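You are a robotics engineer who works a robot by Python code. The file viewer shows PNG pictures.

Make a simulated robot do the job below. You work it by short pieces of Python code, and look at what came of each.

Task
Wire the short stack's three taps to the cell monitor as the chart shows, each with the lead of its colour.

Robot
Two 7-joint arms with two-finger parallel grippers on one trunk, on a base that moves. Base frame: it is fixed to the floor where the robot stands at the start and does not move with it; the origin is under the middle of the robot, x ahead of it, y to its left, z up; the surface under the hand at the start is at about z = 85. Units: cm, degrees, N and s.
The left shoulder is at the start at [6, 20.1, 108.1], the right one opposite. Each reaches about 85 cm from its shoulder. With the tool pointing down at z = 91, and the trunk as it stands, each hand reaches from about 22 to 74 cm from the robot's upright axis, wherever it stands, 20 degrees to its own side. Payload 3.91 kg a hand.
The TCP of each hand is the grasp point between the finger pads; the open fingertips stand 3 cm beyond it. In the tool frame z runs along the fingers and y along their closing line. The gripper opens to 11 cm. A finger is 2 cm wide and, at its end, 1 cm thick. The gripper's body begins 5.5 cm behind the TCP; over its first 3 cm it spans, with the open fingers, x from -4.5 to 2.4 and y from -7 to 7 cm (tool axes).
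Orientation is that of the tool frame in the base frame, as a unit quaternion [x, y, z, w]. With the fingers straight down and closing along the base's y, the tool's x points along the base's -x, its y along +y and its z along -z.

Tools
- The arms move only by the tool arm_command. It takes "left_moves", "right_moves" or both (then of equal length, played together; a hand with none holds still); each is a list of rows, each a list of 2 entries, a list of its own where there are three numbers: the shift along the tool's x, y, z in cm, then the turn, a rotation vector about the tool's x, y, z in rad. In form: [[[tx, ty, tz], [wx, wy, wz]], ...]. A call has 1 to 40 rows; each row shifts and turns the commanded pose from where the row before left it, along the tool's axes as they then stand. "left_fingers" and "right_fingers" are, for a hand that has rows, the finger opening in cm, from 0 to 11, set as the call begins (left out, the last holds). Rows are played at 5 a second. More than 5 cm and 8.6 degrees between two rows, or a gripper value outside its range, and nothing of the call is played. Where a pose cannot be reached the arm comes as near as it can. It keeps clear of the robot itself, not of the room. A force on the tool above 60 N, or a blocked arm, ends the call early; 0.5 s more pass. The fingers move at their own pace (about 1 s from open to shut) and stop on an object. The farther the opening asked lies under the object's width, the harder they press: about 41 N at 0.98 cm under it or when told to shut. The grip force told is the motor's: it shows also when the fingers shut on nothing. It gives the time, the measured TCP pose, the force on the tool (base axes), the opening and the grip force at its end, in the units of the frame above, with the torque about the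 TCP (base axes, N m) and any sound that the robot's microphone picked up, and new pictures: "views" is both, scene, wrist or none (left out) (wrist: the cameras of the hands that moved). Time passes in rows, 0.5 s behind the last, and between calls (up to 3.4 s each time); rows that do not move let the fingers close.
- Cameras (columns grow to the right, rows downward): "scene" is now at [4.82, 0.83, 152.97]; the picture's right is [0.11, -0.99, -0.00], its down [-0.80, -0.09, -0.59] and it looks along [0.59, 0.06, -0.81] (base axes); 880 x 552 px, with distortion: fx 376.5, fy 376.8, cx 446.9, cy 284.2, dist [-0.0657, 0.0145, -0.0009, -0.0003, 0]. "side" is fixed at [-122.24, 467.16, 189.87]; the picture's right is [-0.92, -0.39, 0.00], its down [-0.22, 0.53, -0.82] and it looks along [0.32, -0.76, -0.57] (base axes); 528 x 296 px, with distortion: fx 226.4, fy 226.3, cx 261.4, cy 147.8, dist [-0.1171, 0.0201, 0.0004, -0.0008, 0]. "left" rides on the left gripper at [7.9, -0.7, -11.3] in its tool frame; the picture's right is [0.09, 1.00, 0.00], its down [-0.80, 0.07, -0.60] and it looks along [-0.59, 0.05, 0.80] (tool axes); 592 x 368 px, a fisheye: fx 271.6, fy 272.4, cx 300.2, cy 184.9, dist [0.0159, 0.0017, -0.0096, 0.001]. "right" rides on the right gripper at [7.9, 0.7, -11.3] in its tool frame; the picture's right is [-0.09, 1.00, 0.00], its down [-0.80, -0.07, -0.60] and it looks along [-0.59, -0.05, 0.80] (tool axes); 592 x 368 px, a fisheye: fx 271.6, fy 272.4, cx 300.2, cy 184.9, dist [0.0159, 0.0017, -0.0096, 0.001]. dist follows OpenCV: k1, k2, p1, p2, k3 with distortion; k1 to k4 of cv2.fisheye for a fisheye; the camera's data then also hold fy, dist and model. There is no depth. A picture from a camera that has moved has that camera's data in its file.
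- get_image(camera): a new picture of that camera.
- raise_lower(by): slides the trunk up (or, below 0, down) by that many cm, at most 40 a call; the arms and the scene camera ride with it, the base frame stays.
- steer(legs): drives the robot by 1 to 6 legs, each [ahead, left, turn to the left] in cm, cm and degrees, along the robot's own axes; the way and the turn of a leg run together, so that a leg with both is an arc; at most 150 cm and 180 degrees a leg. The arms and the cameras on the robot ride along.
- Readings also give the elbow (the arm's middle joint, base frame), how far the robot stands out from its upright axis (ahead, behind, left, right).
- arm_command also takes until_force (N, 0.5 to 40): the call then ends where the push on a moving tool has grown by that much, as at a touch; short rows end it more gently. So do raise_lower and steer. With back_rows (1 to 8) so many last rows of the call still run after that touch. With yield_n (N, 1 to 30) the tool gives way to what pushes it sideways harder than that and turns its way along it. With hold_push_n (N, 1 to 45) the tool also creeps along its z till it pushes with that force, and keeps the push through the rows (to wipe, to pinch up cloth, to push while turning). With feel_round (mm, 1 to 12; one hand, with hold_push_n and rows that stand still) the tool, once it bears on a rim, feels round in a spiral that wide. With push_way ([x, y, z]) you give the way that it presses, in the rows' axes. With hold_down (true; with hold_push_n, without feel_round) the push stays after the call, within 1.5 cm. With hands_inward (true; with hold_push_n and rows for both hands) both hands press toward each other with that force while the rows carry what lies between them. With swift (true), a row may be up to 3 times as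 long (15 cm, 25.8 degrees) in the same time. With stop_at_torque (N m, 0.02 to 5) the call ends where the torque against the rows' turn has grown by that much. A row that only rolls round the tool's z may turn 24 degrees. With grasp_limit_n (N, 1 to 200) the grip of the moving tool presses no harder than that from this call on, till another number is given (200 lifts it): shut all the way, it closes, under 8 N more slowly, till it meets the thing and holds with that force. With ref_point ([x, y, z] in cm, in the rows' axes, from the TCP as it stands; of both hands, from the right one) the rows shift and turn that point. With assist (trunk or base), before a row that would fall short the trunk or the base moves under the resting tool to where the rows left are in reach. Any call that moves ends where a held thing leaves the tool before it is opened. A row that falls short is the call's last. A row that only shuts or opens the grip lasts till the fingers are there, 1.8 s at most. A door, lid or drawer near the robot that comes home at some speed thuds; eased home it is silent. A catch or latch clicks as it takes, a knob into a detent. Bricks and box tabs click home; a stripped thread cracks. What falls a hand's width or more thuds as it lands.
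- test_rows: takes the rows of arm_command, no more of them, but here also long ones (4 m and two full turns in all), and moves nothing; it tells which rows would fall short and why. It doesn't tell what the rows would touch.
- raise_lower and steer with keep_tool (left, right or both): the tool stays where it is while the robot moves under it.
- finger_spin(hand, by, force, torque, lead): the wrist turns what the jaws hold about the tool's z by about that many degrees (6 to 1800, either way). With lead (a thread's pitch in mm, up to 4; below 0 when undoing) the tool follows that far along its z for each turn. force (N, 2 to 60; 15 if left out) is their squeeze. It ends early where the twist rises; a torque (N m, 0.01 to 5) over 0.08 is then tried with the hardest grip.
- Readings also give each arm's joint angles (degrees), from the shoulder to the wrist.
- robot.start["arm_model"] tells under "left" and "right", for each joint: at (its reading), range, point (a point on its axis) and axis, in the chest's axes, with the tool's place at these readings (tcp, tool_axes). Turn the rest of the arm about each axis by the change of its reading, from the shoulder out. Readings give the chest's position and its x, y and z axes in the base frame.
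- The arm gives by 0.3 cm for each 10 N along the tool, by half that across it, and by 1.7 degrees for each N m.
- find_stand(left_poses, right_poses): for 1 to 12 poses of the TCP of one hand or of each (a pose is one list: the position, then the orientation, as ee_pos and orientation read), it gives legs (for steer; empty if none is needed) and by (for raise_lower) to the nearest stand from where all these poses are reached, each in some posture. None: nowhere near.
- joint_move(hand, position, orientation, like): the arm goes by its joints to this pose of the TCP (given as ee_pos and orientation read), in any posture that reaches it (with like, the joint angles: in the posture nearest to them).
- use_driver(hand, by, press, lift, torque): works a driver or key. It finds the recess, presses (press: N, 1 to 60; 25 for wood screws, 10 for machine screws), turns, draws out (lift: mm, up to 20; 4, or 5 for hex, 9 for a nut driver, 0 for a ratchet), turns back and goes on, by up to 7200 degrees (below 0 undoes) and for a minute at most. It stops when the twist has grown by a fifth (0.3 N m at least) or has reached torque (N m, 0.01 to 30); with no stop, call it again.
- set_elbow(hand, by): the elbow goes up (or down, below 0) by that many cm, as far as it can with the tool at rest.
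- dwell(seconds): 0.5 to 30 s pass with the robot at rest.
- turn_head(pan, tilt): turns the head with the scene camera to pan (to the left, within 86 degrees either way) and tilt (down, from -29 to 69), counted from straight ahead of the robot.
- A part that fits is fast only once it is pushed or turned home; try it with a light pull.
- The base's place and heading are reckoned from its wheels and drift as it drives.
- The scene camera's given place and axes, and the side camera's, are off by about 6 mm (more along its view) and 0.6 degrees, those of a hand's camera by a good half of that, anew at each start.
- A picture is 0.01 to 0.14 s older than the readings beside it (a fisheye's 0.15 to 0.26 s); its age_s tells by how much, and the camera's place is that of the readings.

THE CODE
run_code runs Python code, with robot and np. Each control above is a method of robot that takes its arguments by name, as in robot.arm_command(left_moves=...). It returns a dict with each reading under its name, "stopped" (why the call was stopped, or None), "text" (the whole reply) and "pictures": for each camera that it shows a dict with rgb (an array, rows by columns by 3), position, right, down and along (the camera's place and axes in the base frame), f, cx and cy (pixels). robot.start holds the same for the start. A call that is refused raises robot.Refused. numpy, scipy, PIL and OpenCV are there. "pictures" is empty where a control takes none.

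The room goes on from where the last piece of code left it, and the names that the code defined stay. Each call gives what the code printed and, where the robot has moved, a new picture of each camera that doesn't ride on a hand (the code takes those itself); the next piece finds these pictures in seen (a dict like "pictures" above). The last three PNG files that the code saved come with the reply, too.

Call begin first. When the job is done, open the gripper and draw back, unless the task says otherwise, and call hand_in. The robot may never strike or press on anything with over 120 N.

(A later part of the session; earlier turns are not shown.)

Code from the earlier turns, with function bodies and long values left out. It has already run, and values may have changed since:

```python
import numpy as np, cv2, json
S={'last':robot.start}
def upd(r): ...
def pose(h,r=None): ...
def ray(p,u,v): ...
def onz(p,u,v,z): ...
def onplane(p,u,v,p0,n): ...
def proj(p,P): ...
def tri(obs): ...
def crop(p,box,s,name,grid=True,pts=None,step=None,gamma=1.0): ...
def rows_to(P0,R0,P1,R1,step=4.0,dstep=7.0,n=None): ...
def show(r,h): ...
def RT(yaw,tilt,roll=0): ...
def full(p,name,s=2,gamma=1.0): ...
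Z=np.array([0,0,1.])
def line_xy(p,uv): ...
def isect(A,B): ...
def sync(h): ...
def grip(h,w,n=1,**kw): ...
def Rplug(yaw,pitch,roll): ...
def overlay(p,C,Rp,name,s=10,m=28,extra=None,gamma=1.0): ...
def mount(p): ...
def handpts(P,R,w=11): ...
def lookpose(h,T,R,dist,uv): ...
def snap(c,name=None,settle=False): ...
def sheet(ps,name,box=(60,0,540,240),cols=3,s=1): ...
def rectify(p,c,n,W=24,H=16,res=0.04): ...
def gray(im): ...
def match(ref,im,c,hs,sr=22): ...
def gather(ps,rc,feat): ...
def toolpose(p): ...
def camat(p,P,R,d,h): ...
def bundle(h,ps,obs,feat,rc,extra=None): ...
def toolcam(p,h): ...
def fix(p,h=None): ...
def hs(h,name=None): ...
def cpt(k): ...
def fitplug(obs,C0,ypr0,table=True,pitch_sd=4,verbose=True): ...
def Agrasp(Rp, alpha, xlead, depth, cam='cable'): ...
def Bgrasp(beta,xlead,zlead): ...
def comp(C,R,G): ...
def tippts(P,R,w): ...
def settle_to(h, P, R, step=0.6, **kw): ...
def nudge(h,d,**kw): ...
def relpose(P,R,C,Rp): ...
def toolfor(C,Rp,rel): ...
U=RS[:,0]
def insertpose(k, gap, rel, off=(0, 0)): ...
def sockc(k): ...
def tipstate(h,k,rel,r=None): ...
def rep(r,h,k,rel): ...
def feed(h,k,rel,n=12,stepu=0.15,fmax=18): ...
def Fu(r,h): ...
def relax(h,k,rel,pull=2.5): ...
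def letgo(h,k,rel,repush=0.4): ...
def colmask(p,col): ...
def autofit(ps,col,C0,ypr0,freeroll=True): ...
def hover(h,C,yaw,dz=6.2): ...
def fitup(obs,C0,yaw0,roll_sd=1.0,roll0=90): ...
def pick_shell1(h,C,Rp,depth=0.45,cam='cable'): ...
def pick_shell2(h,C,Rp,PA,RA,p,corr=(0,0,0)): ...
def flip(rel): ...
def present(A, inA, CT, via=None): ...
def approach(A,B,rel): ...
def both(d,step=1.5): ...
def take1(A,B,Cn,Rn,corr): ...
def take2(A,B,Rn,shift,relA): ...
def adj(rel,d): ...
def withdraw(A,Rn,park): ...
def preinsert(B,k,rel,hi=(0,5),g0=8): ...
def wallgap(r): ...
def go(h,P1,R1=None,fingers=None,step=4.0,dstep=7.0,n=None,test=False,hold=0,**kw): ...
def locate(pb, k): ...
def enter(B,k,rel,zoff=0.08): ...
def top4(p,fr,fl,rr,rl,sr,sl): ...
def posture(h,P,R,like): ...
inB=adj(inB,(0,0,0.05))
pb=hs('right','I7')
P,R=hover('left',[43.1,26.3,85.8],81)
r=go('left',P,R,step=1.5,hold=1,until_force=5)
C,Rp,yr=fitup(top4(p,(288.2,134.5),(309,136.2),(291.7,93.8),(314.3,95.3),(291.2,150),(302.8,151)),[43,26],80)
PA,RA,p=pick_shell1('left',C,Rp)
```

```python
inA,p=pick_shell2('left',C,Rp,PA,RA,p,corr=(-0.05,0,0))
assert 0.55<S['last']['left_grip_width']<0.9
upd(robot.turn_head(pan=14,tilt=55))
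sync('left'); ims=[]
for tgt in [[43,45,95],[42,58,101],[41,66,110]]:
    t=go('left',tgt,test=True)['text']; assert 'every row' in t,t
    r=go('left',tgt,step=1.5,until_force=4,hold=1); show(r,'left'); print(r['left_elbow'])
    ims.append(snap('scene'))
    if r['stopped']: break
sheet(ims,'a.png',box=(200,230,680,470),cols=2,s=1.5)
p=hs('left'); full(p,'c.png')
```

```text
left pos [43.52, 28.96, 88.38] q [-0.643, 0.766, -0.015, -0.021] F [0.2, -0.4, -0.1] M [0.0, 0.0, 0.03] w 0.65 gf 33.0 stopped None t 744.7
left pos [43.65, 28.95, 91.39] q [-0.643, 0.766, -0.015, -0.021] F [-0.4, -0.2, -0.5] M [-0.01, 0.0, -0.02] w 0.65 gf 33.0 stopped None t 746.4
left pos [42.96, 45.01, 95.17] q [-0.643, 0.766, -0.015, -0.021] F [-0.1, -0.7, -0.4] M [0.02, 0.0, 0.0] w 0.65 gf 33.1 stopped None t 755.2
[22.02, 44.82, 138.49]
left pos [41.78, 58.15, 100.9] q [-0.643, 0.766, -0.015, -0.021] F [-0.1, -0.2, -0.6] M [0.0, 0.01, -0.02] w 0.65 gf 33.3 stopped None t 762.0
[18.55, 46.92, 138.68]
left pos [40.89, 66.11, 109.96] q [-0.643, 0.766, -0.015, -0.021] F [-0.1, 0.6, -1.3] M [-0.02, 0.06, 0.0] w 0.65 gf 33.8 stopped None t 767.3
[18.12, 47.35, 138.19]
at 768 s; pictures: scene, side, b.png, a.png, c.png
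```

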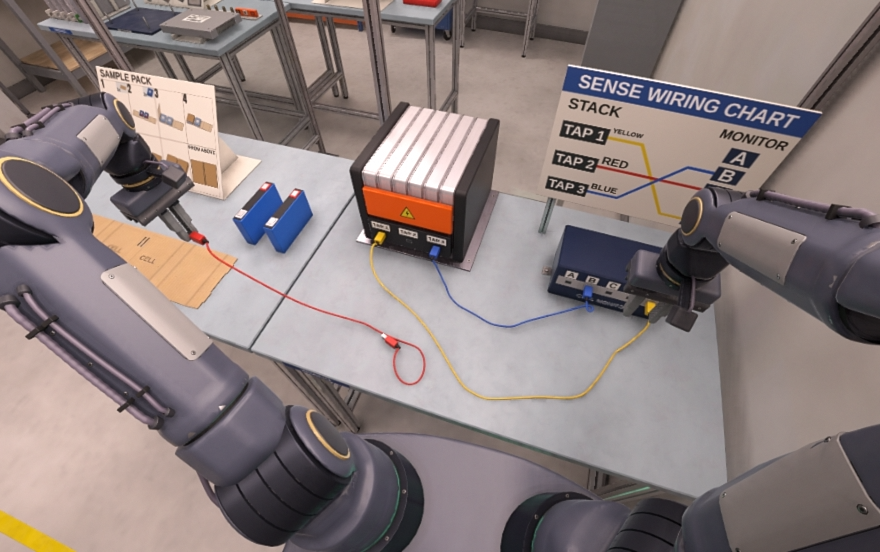

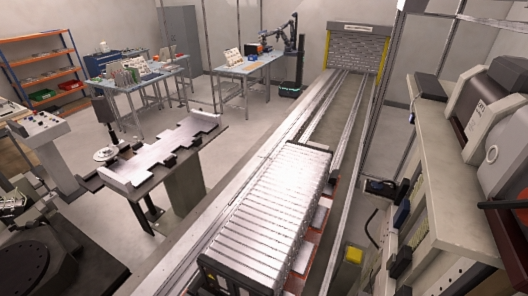

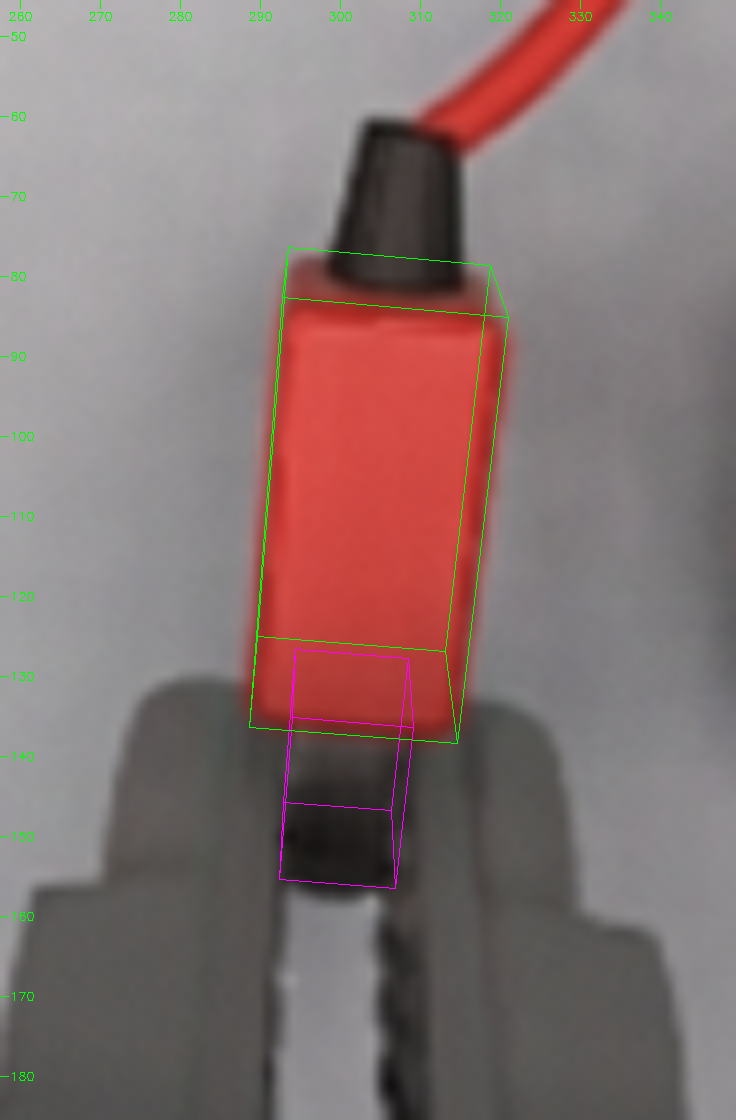

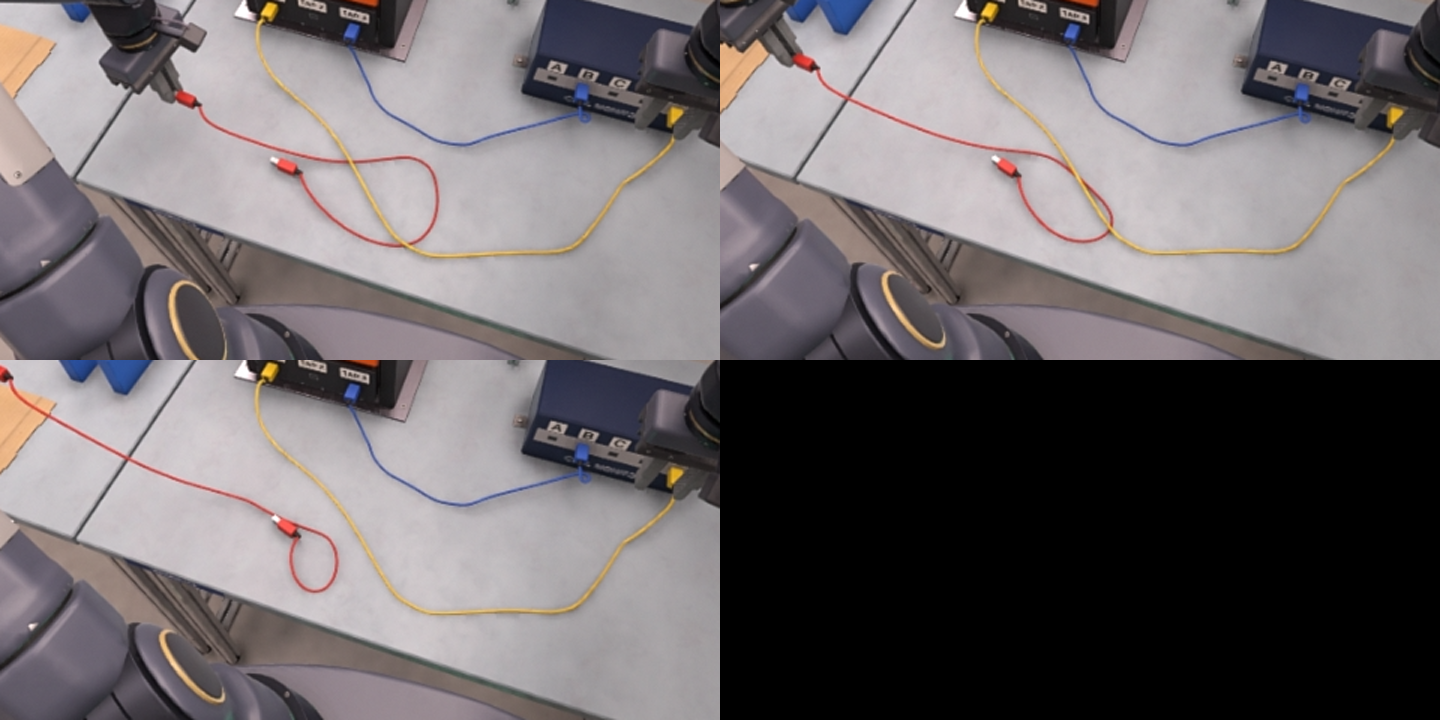

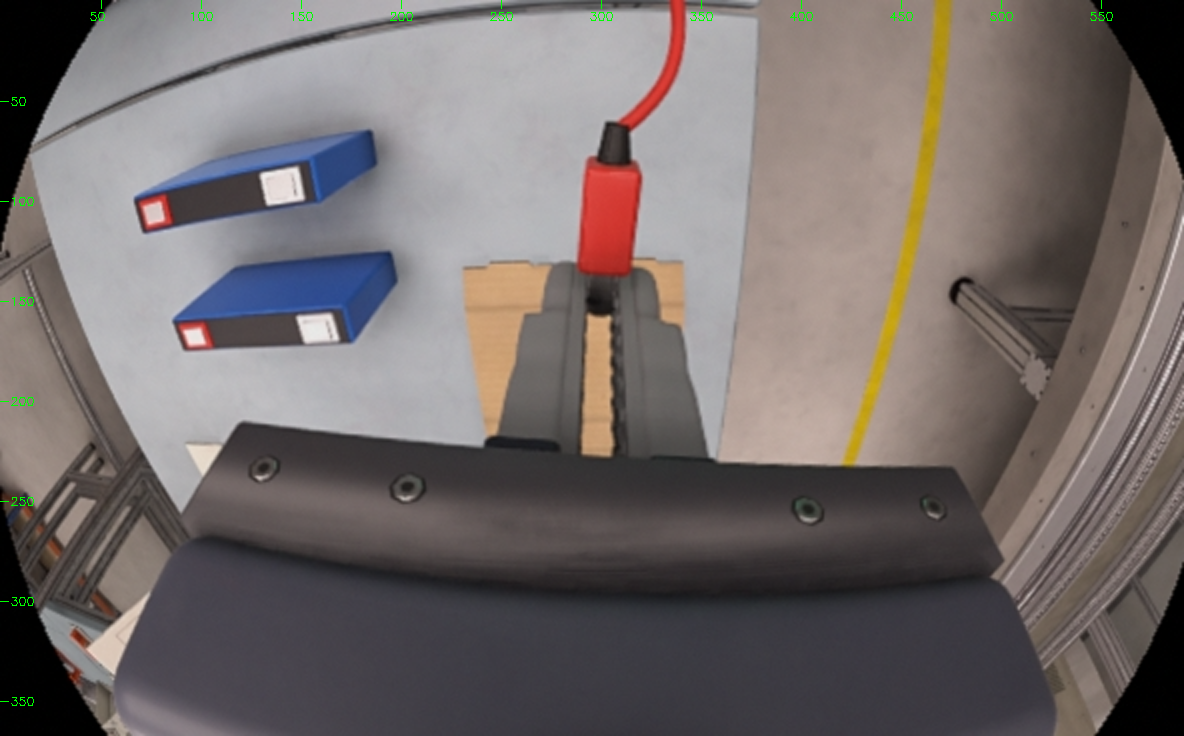

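```python
upd(robot.turn_head(pan=0,tilt=55))
r=go('left',[44,50,122],RT(60,0),step=2,until_force=5)
r=go('left',[47,28,126],RT(20,0),step=2,until_force=5); print(r['left_elbow'],r['left_joint angles'])
ims=[snap('scene')]
sync('right'); r=go('right',[40,-16,116],RT(-4,10)); print(r['right_joint angles'])
relA=present('left',inA,[47,6,110])
ims.append(snap('scene'))
sheet(ims,'b.png',box=(250,180,620,430),cols=2,s=2)
Cn,Rn,pa,pb=approach('left','right',relA); print(wallgap(S['last']))
```

```text
[17.29, 38.36, 144.04] [16.3, 15.7, 37.1, 80.2, -27.9, 93.9, 40.0]
[-76.7, -0.4, -62.8, 114.9, -25.6, 62.4, 28.1]
every row is in reach
left pos [49.75, 7.55, 111.78] q [0.043, 0.922, -0.382, -0.041] F [0.3, -0.4, -0.2] M [-0.01, 0.01, 0.01] w 0.65 gf 33.0 stopped None t 792.7
[23.7, 43.1, 50.1, 92.9, -7.6, 55.2, 17.0] [29.72, 42.61, 134.28]
every row is in reach
right pos [43.59, 2.84, 113.58] q [0.148, 0.877, 0.354, 0.29] F [-0.6, 0.7, -0.3] M [-0.03, 0.01, 0.02] w 3.34 gf 0.0 stopped None t 802.9
[-5.9, 11.0, 20.4, 133.9, 20.3, -8.1, 15.2] [15.09, -25.89, 145.99]
12.949999999999996
at 804 s; pictures: scene, side, b.png, a.png, c.png
```

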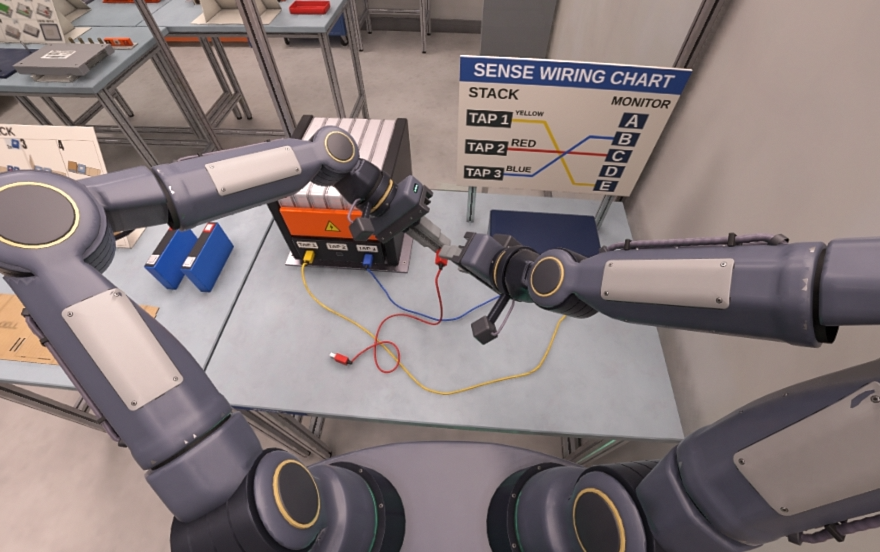

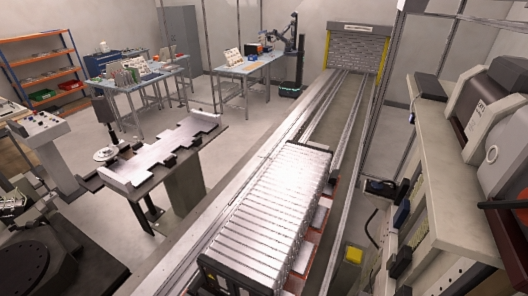

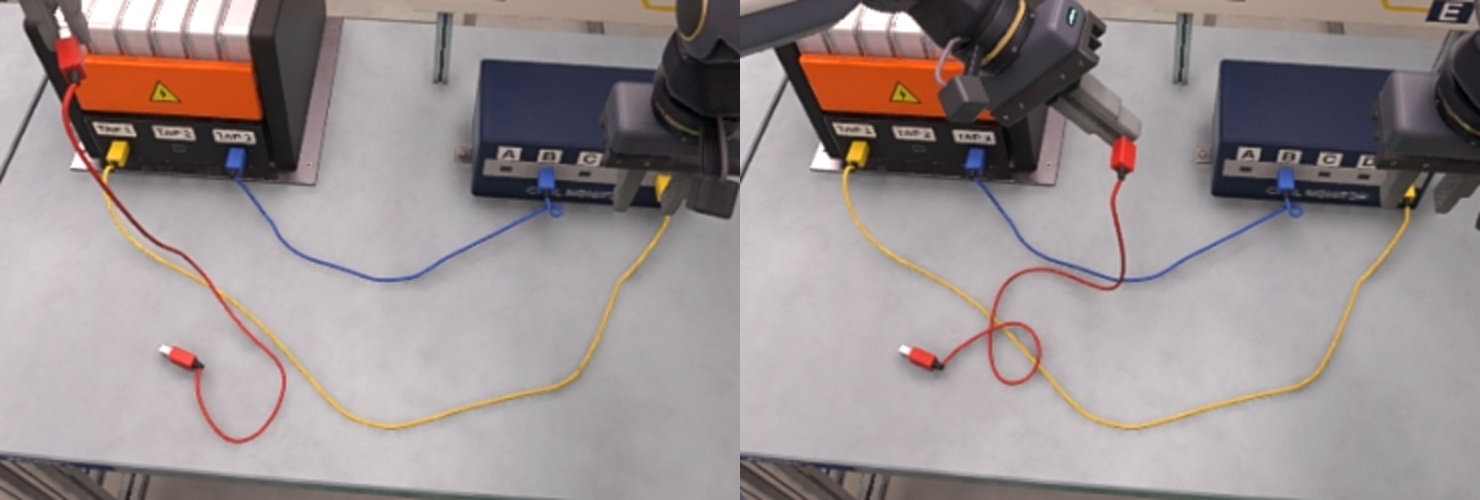

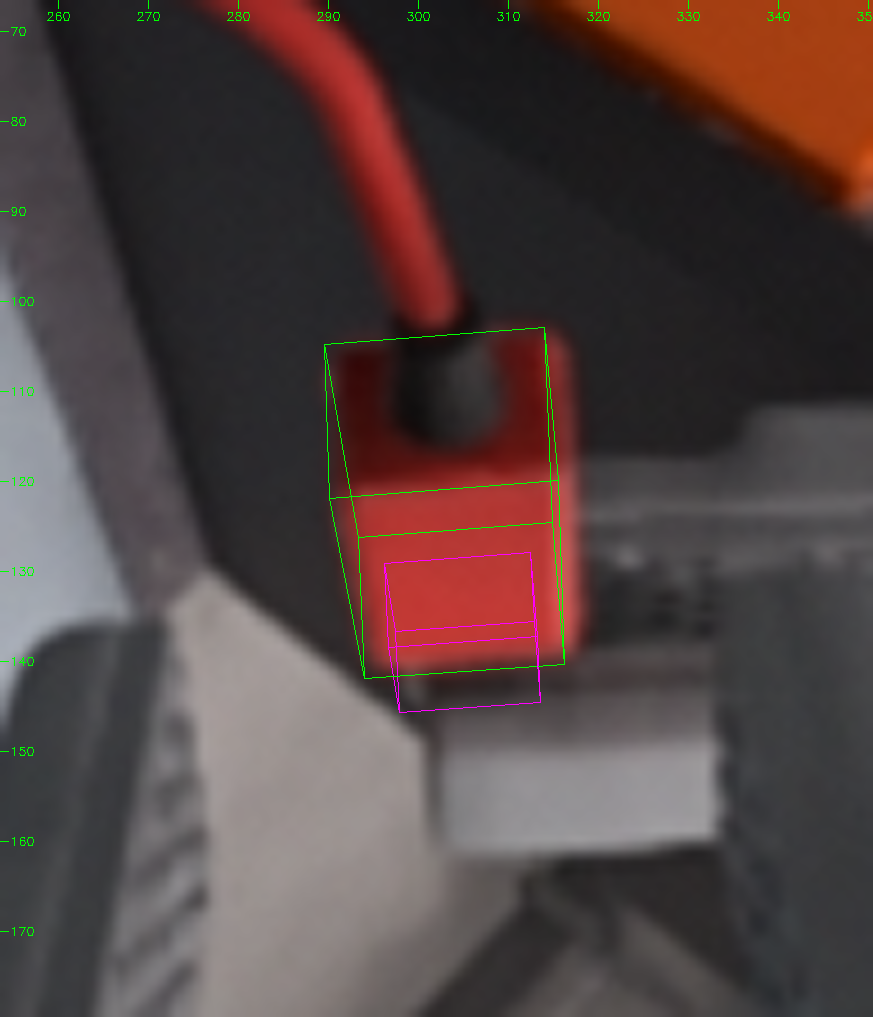

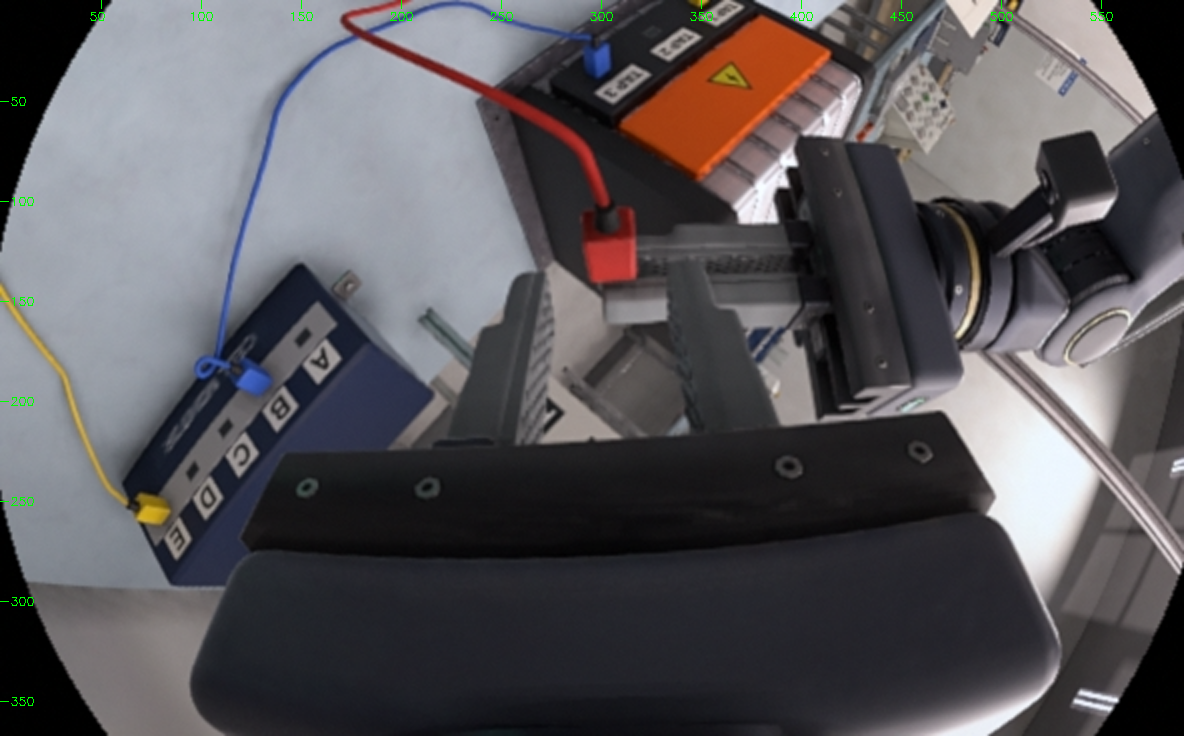

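```python
Cn,e=take1('left','right',Cn,Rn,(0,0.11,-0.05))
```

```text
right pos [45.38, 5.16, 111.09] q [0.148, 0.877, 0.353, 0.289] F [-0.7, 0.8, -0.3] M [-0.02, 0.02, -0.01] w 3.34 gf 0.0 stopped None t 806.3
err in plug frame [ 0.16 -0.13 -0.03] [-0.04 -0.12 -0.07]
at 807 s; pictures: scene, side, a.png, b.png
```

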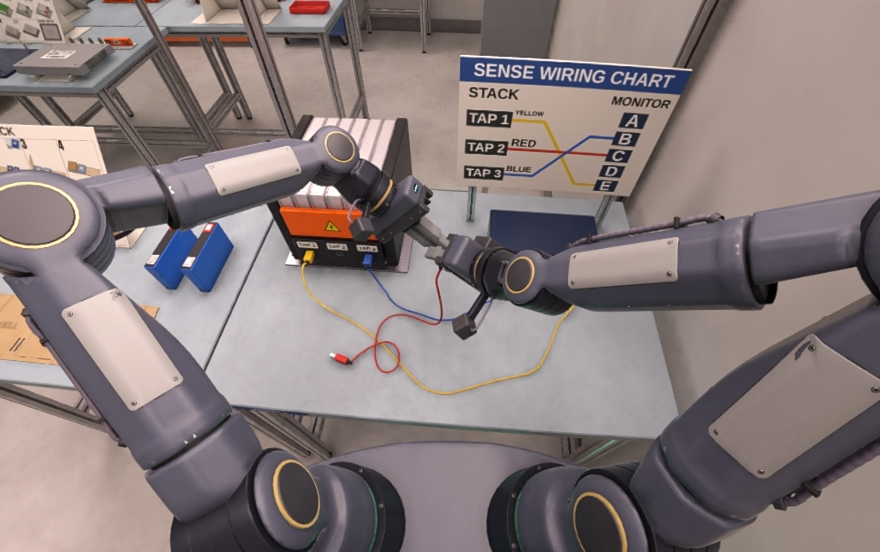

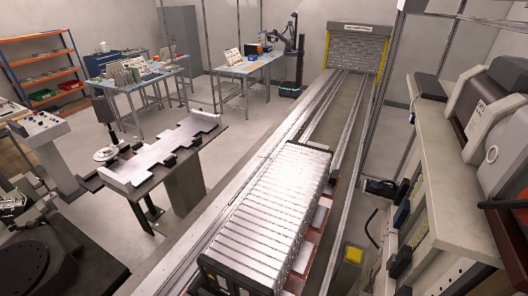

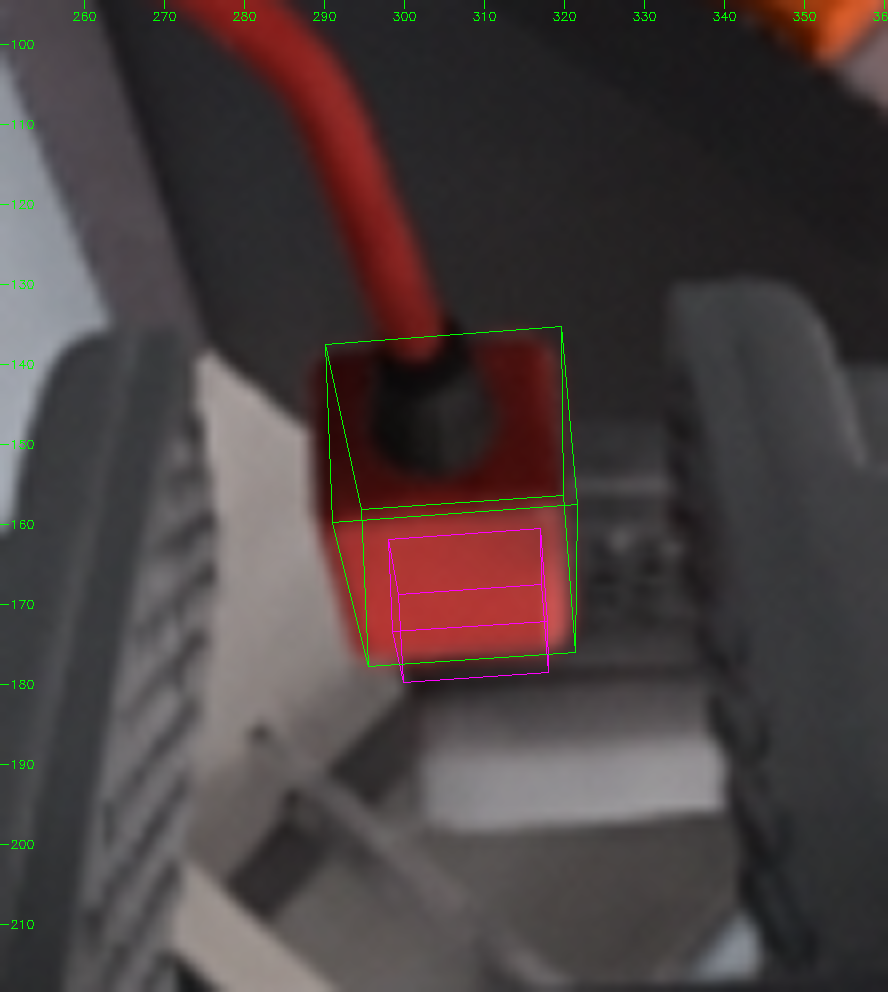

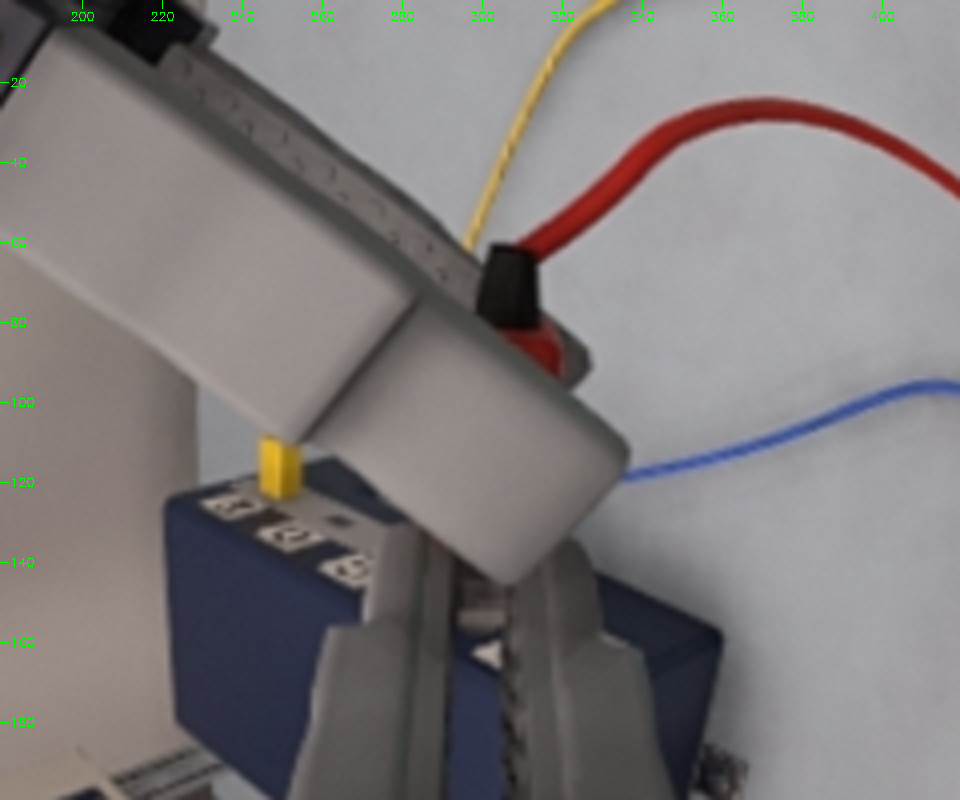

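```python
inB,pa,pb=take2('left','right',Rn,-e*np.array([1,1,0.6])+np.array([0,-0.05,0]),relA)
```

```text
right pos [45.1, 5.03, 111.21] q [0.148, 0.877, 0.354, 0.289] F [-0.8, -1.4, -0.3] M [-0.04, 0.01, 0.0] w 1.58 gf 40.6 stopped None t 809.5
left pos [49.76, 7.59, 111.83] q [0.043, 0.922, -0.382, -0.041] F [0.5, 0.5, 0.9] M [-0.02, 0.0, 0.0] w 0.65 gf 33.1 stopped None t 809.5
(array([-0.42, -0.01,  2.28]), array([[-0.82, -0.  , -0.57],
       [-0.  ,  1.  , -0.  ],
       [ 0.57, -0.  , -0.82]]))
right pos [45.11, 5.05, 111.21] q [0.148, 0.877, 0.353, 0.289] F [-0.3, 0.5, -0.4] M [0.0, -0.03, -0.01] w 1.58 gf 41.0 stopped None t 812.7
left pos [51.58, 7.96, 112.04] q [0.044, 0.923, -0.38, -0.037] F [-0.2, -0.5, 0.5] M [-0.01, 0.0, 0.03] w 2.58 gf 0.1 stopped None t 812.7
at 814 s; pictures: scene, side, a.png, b.png
```

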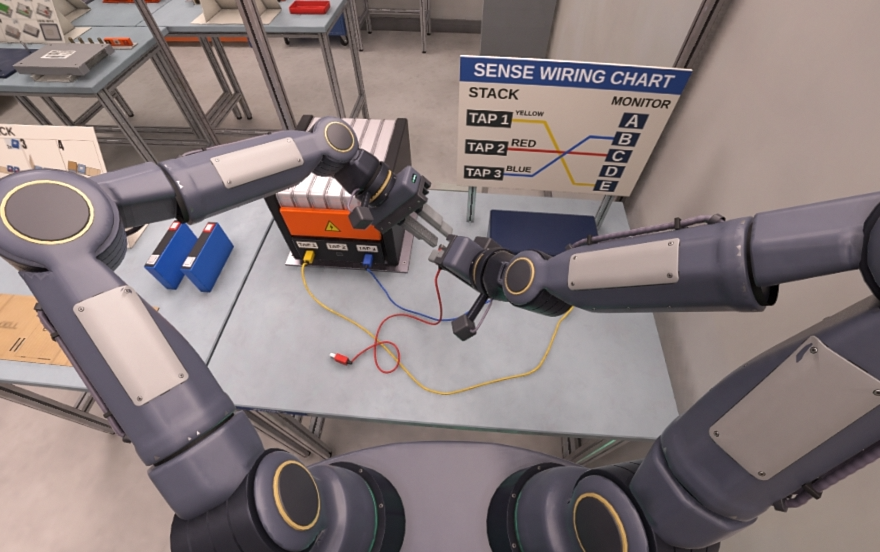

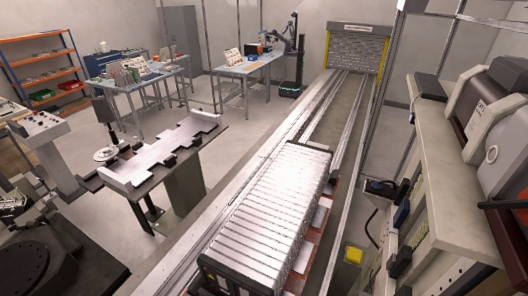

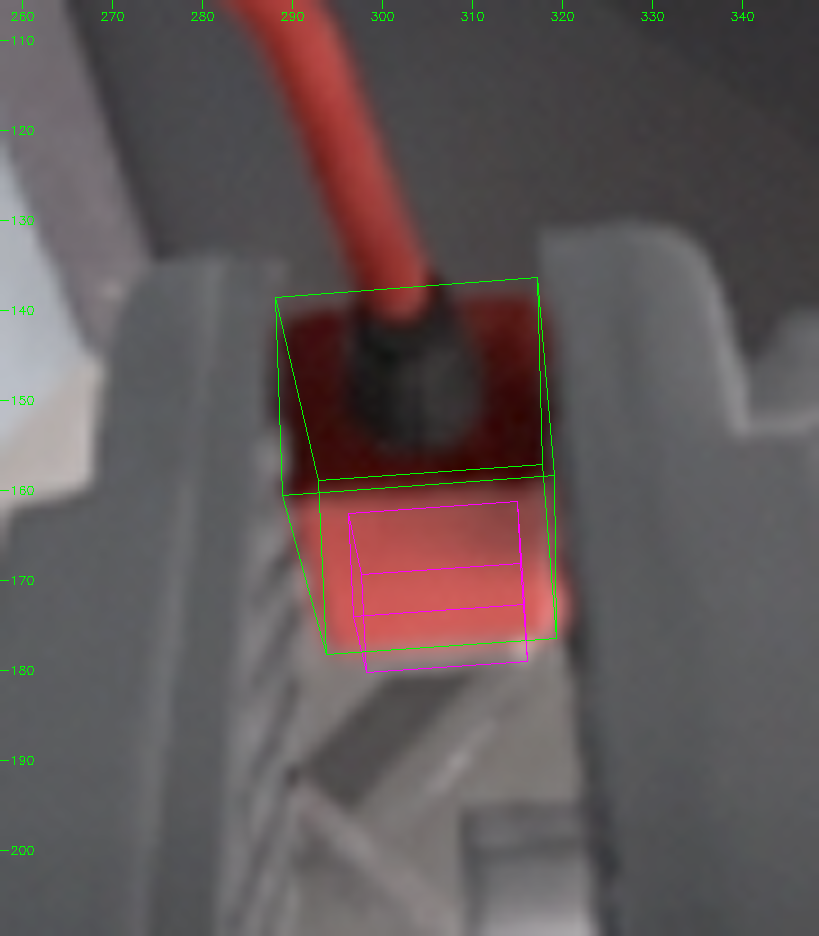

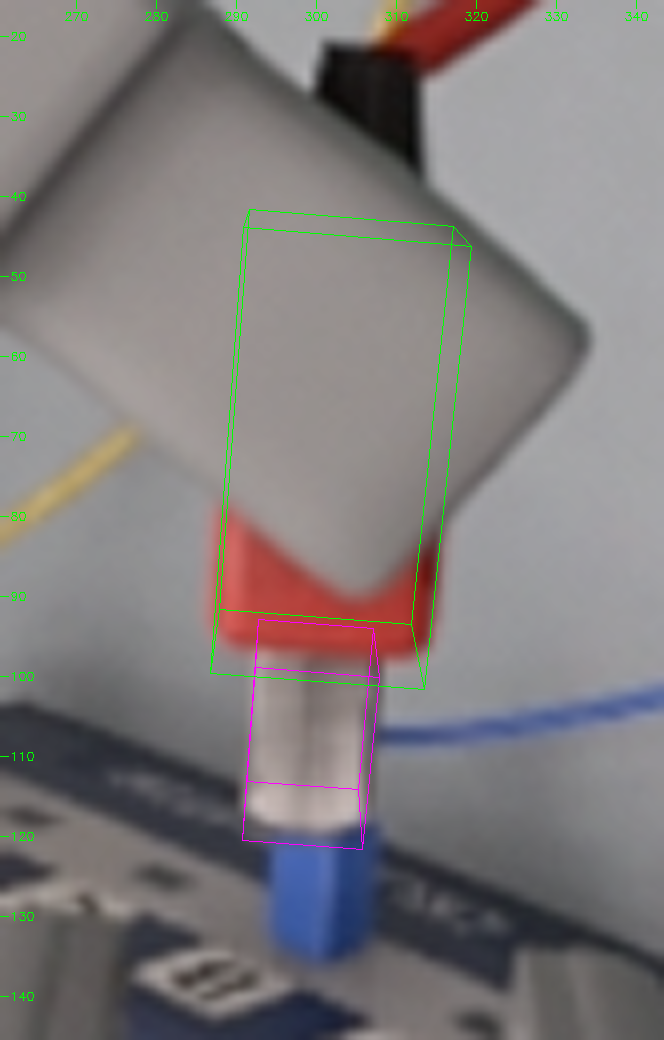

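```python
inB=adj(inB,(-0.1,0,0.03))
withdraw('left',Rn,[44,32,113])
sync('right')
P,R=insertpose('C',8,inB,(8,11))
print(P, go('right',P,R,test=True)['text'])
r=go('right',P,R,step=2,until_force=6); show(r,'right'); print(r['right_joint angles'],r['right_elbow'],wallgap(r))
full(hs('right'),'a.png'); full(hs('left'),'b.png')
```

```text
left pos [43.94, 32.5, 112.83] q [0.033, 0.996, -0.006, 0.086] F [0.8, 0.9, 0.0] M [-0.04, -0.01, -0.01] w 2.98 gf 0.2 stopped None t 816.9
[ 48.3   -7.69 103.75] every row is in reach
right pos [48.44, -7.5, 103.61] q [0.032, 0.954, -0.009, 0.297] F [-0.3, 0.6, 0.4] M [0.01, 0.02, 0.0] w 1.58 gf 41.0 stopped None t 825.2
[-64.6, 40.3, -56.3, 125.8, 37.7, 2.0, -15.7] [18.33, -5.73, 145.45] 21.75
at 826 s; pictures: scene, side, a.png, b.png
```

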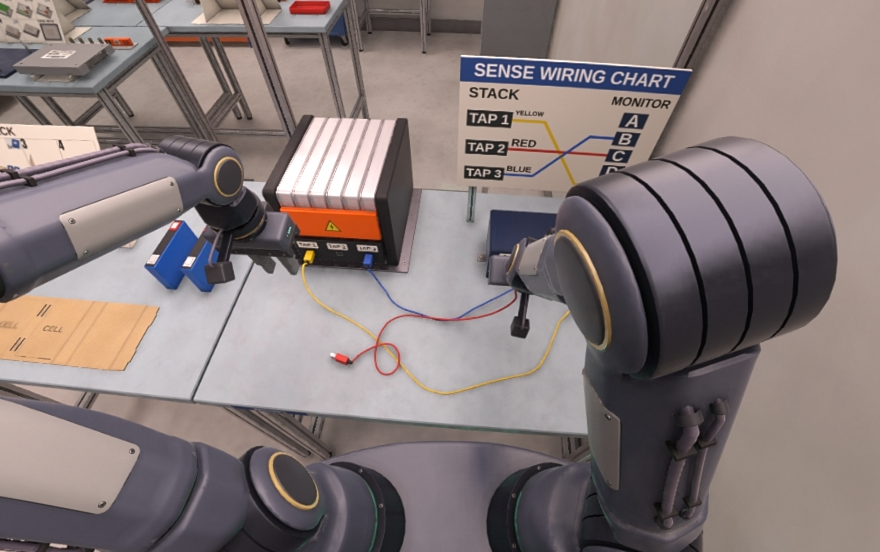

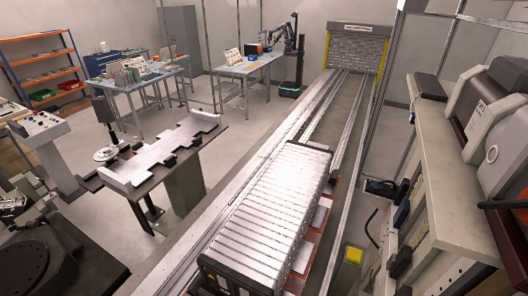

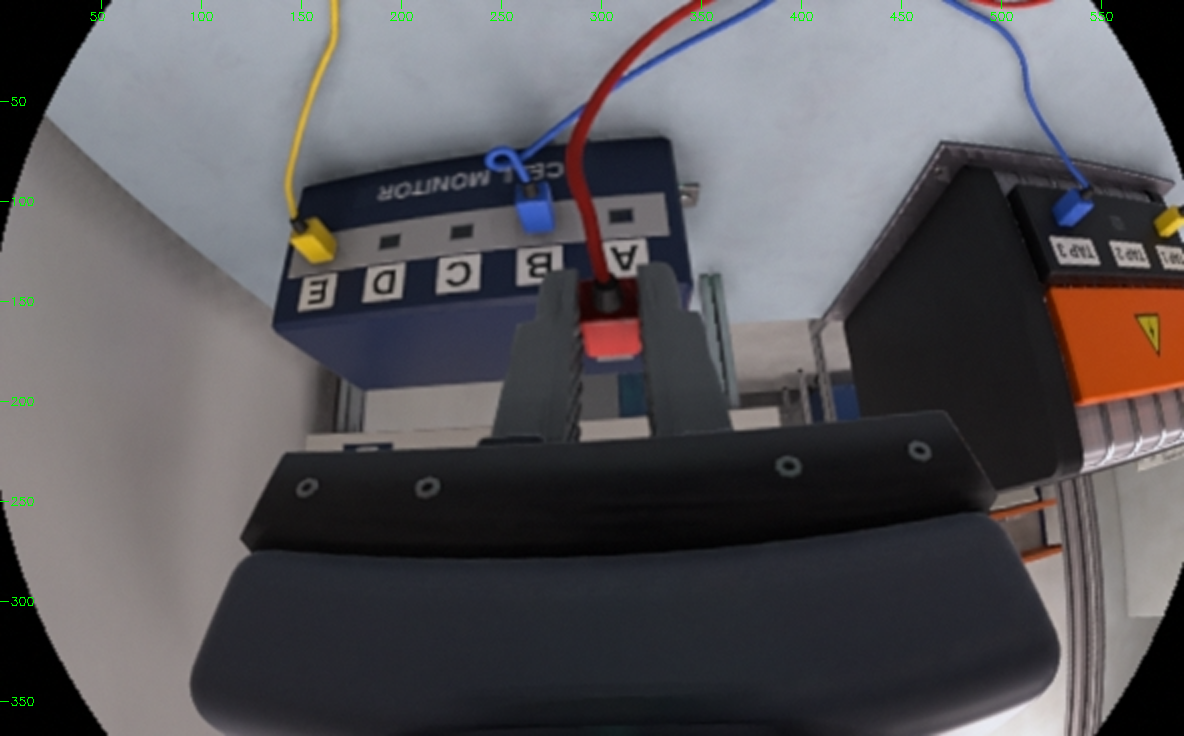

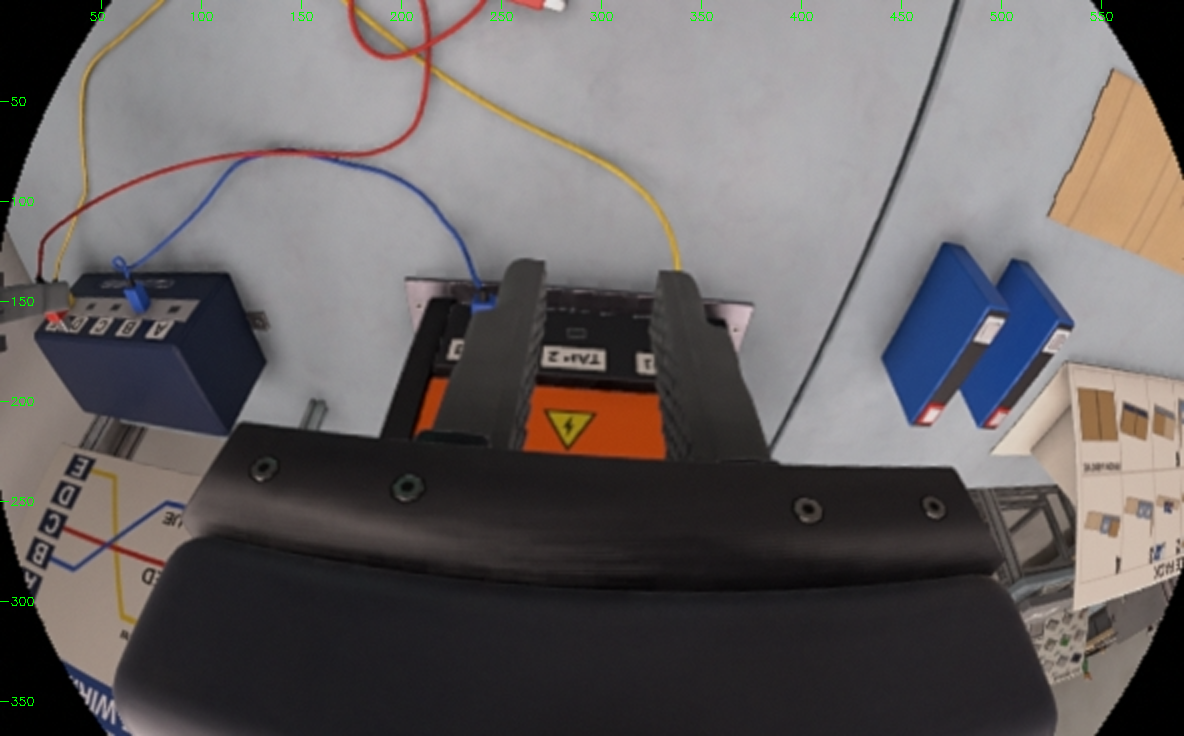

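```python
P,R=insertpose('C',7.5,inB,(-1,9))
r=go('right',P,R,step=2,until_force=6); show(r,'right'); print(r['right_joint angles'],r['right_elbow'],wallgap(r))
pb,e=preinsert('right','C',inB,hi=(-0.8,2.5),g0=6)
```

```text
right pos [48.28, -16.68, 101.68] q [0.032, 0.954, -0.008, 0.297] F [0.1, -0.4, -0.9] M [0.02, -0.02, -0.02] w 1.58 gf 40.9 stopped None t 830.7
[-36.5, 27.9, -41.7, 129.1, 24.4, -6.6, -23.2] [21.2, -16.69, 145.97] 21.35
every row is in reach
right pos [49.74, -16.48, 95.21] q [0.036, 0.953, -0.009, 0.3] F [-0.1, 0.5, -0.4] M [0.0, -0.04, -0.01] w 1.58 gf 40.9 stopped None t 834.5
right pos [52.1, -16.05, 92.94] q [0.036, 0.952, -0.014, 0.305] F [0.5, -0.6, -0.3] M [0.03, -0.02, 0.01] w 1.58 gf 41.8 stopped None t 837.4
[-15.4, 43.9, -22.2, 121.8, 18.2, -20.5, -17.2] [31.36, -17.53, 139.38]
err [-0.01 -0.12  0.05] [-0.36 -0.5  -0.27]
at 838 s; pictures: scene, side, a.png, b.png
```

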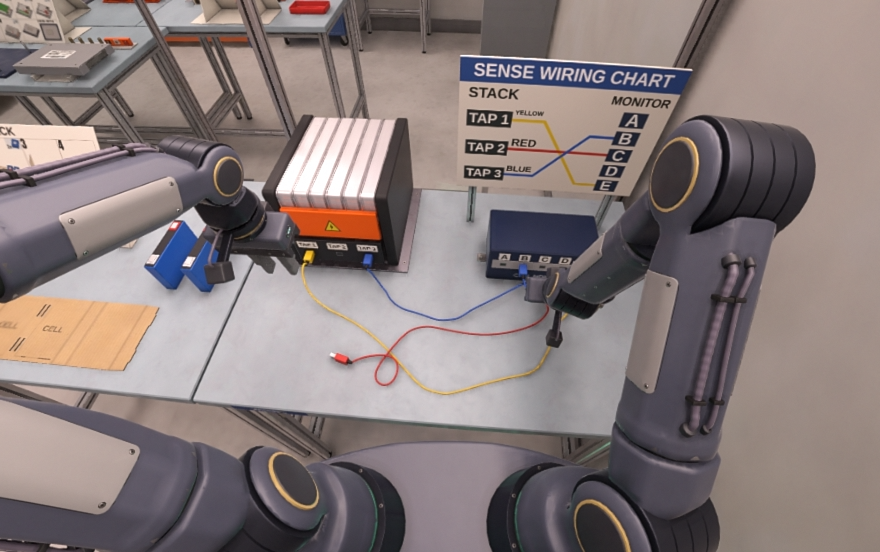

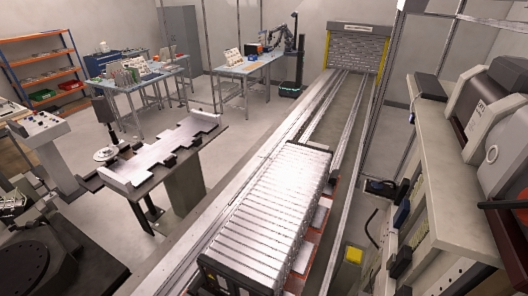

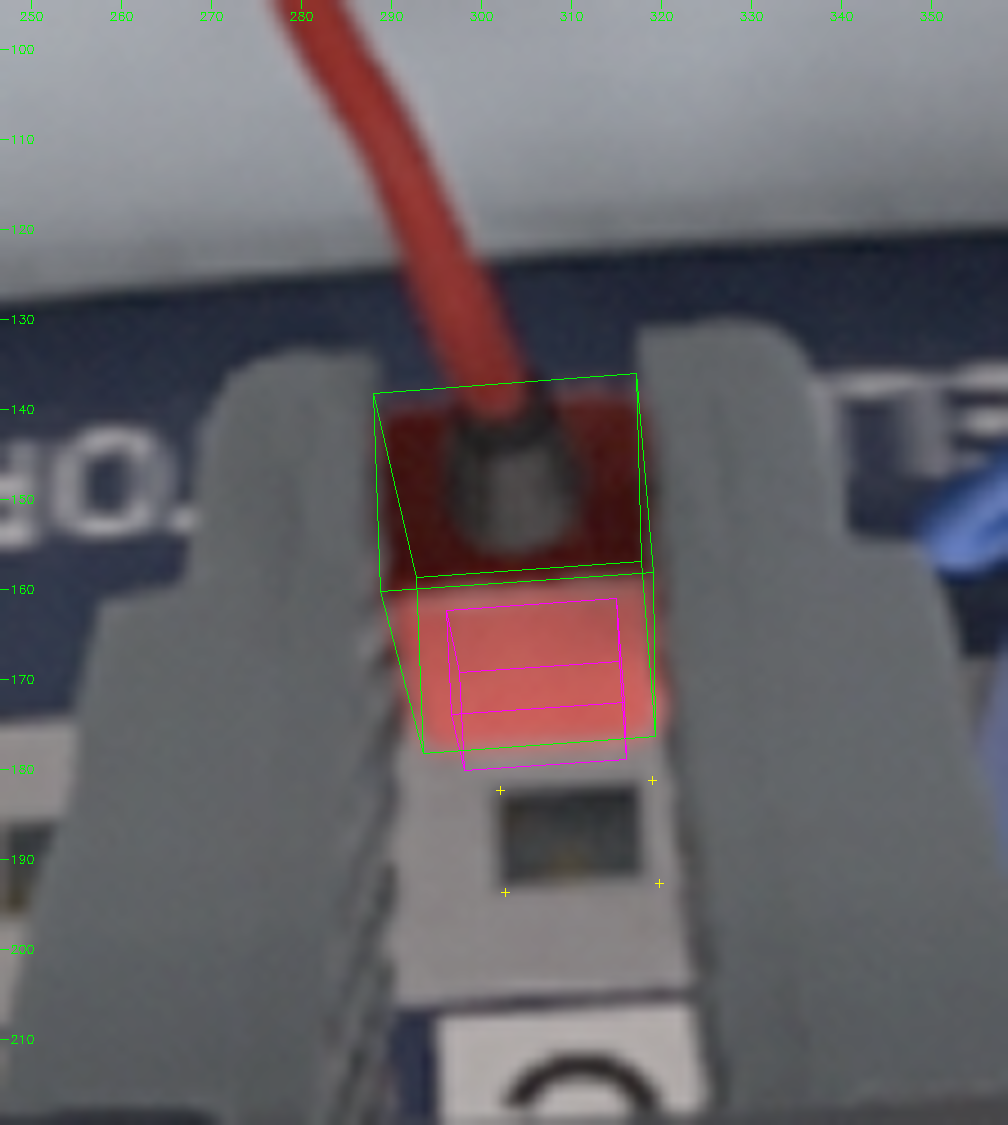

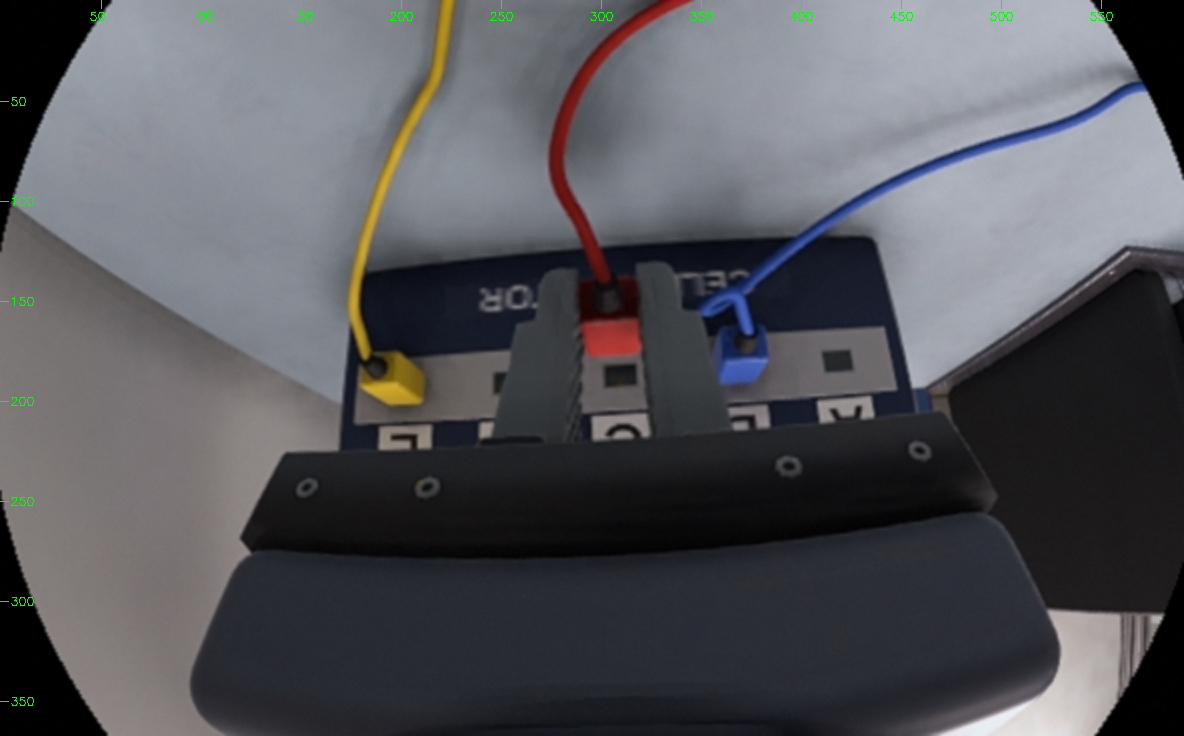

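```python
r=enter('right','C',inB,zoff=0.08)
full(hs('right'),'a.png')
```

```text
socket seen at [-0.   -0.09 -0.03] score 0.98
tip(u,v,z) [-0.68  0.05  0.34] F(u,v,z) [-0.01 -0.07 -0.19] M [-0.04, 0.0, 0.0] w 1.58 stop None []
tip(u,v,z) [-0.38  0.1   0.18] F(u,v,z) [-0.17  0.08 -0.12] M [0.01, -0.05, -0.03] w 1.58 stop None []
tip(u,v,z) [-0.12  0.09  0.15] F(u,v,z) [-1.19 -0.54  0.2 ] M [-0.01, 0.18, -0.01] w 1.58 stop None []
tip(u,v,z) [-0.04 -0.04  0.07] F(u,v,z) [-3.26 -0.82 -0.02] M [-0.01, 0.2, -0.01] w 1.58 stop None []
tip(u,v,z) [ 0.3  -0.07  0.22] F(u,v,z) [-3.86  0.35  0.4 ] M [0.04, 0.21, -0.01] w 1.58 stop None []
tip(u,v,z) [ 0.31 -0.12  0.16] F(u,v,z) [-3.62  0.22  0.19] M [0.05, 0.23, 0.04] w 1.58 stop None []
tip(u,v,z) [ 0.35 -0.11  0.17] F(u,v,z) [-4.09 -0.58 -0.43] M [0.01, 0.29, -0.01] w 1.58 stop None []
tip(u,v,z) [ 0.47 -0.08  0.13] F(u,v,z) [-7.32 -0.16 -0.18] M [0.02, 0.31, 0.03] w 1.58 stop None []
tip(u,v,z) [ 0.49 -0.09  0.13] F(u,v,z) [-7.96  0.49 -0.28] M [0.03, 0.3, 0.02] w 1.58 stop None []
tip(u,v,z) [0.59 0.11 0.24] F(u,v,z) [-11.32  -0.14   0.12] M [-0.01, 0.19, 0.01] w 1.58 stop None []
tip(u,v,z) [0.82 0.06 0.15] F(u,v,z) [-9.44 -0.55  0.01] M [0.01, 0.26, -0.03] w 1.58 stop None ['heard: snap']
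tip(u,v,z) [0.95 0.03 0.15] F(u,v,z) [-9.16  0.32  0.18] M [0.04, 0.32, 0.03] w 1.58 stop None []
tip(u,v,z) [0.98 0.02 0.14] F(u,v,z) [-10.39   0.49  -0.06] M [0.05, 0.29, 0.05] w 1.58 stop None []
tip(u,v,z) [0.99 0.03 0.13] F(u,v,z) [-13.51   0.22   0.03] M [0.03, 0.27, 0.05] w 1.58 stop None []
tip(u,v,z) [1.   0.04 0.15] F(u,v,z) [-17.37  -0.15   0.73] M [0.04, 0.26, 0.04] w 1.58 stop None []
tip(u,v,z) [1.   0.03 0.14] F(u,v,z) [-18.96   0.99   0.08] M [0.03, 0.27, 0.06] w 1.58 stop None []
at 859 s; pictures: scene, side, a.png
```

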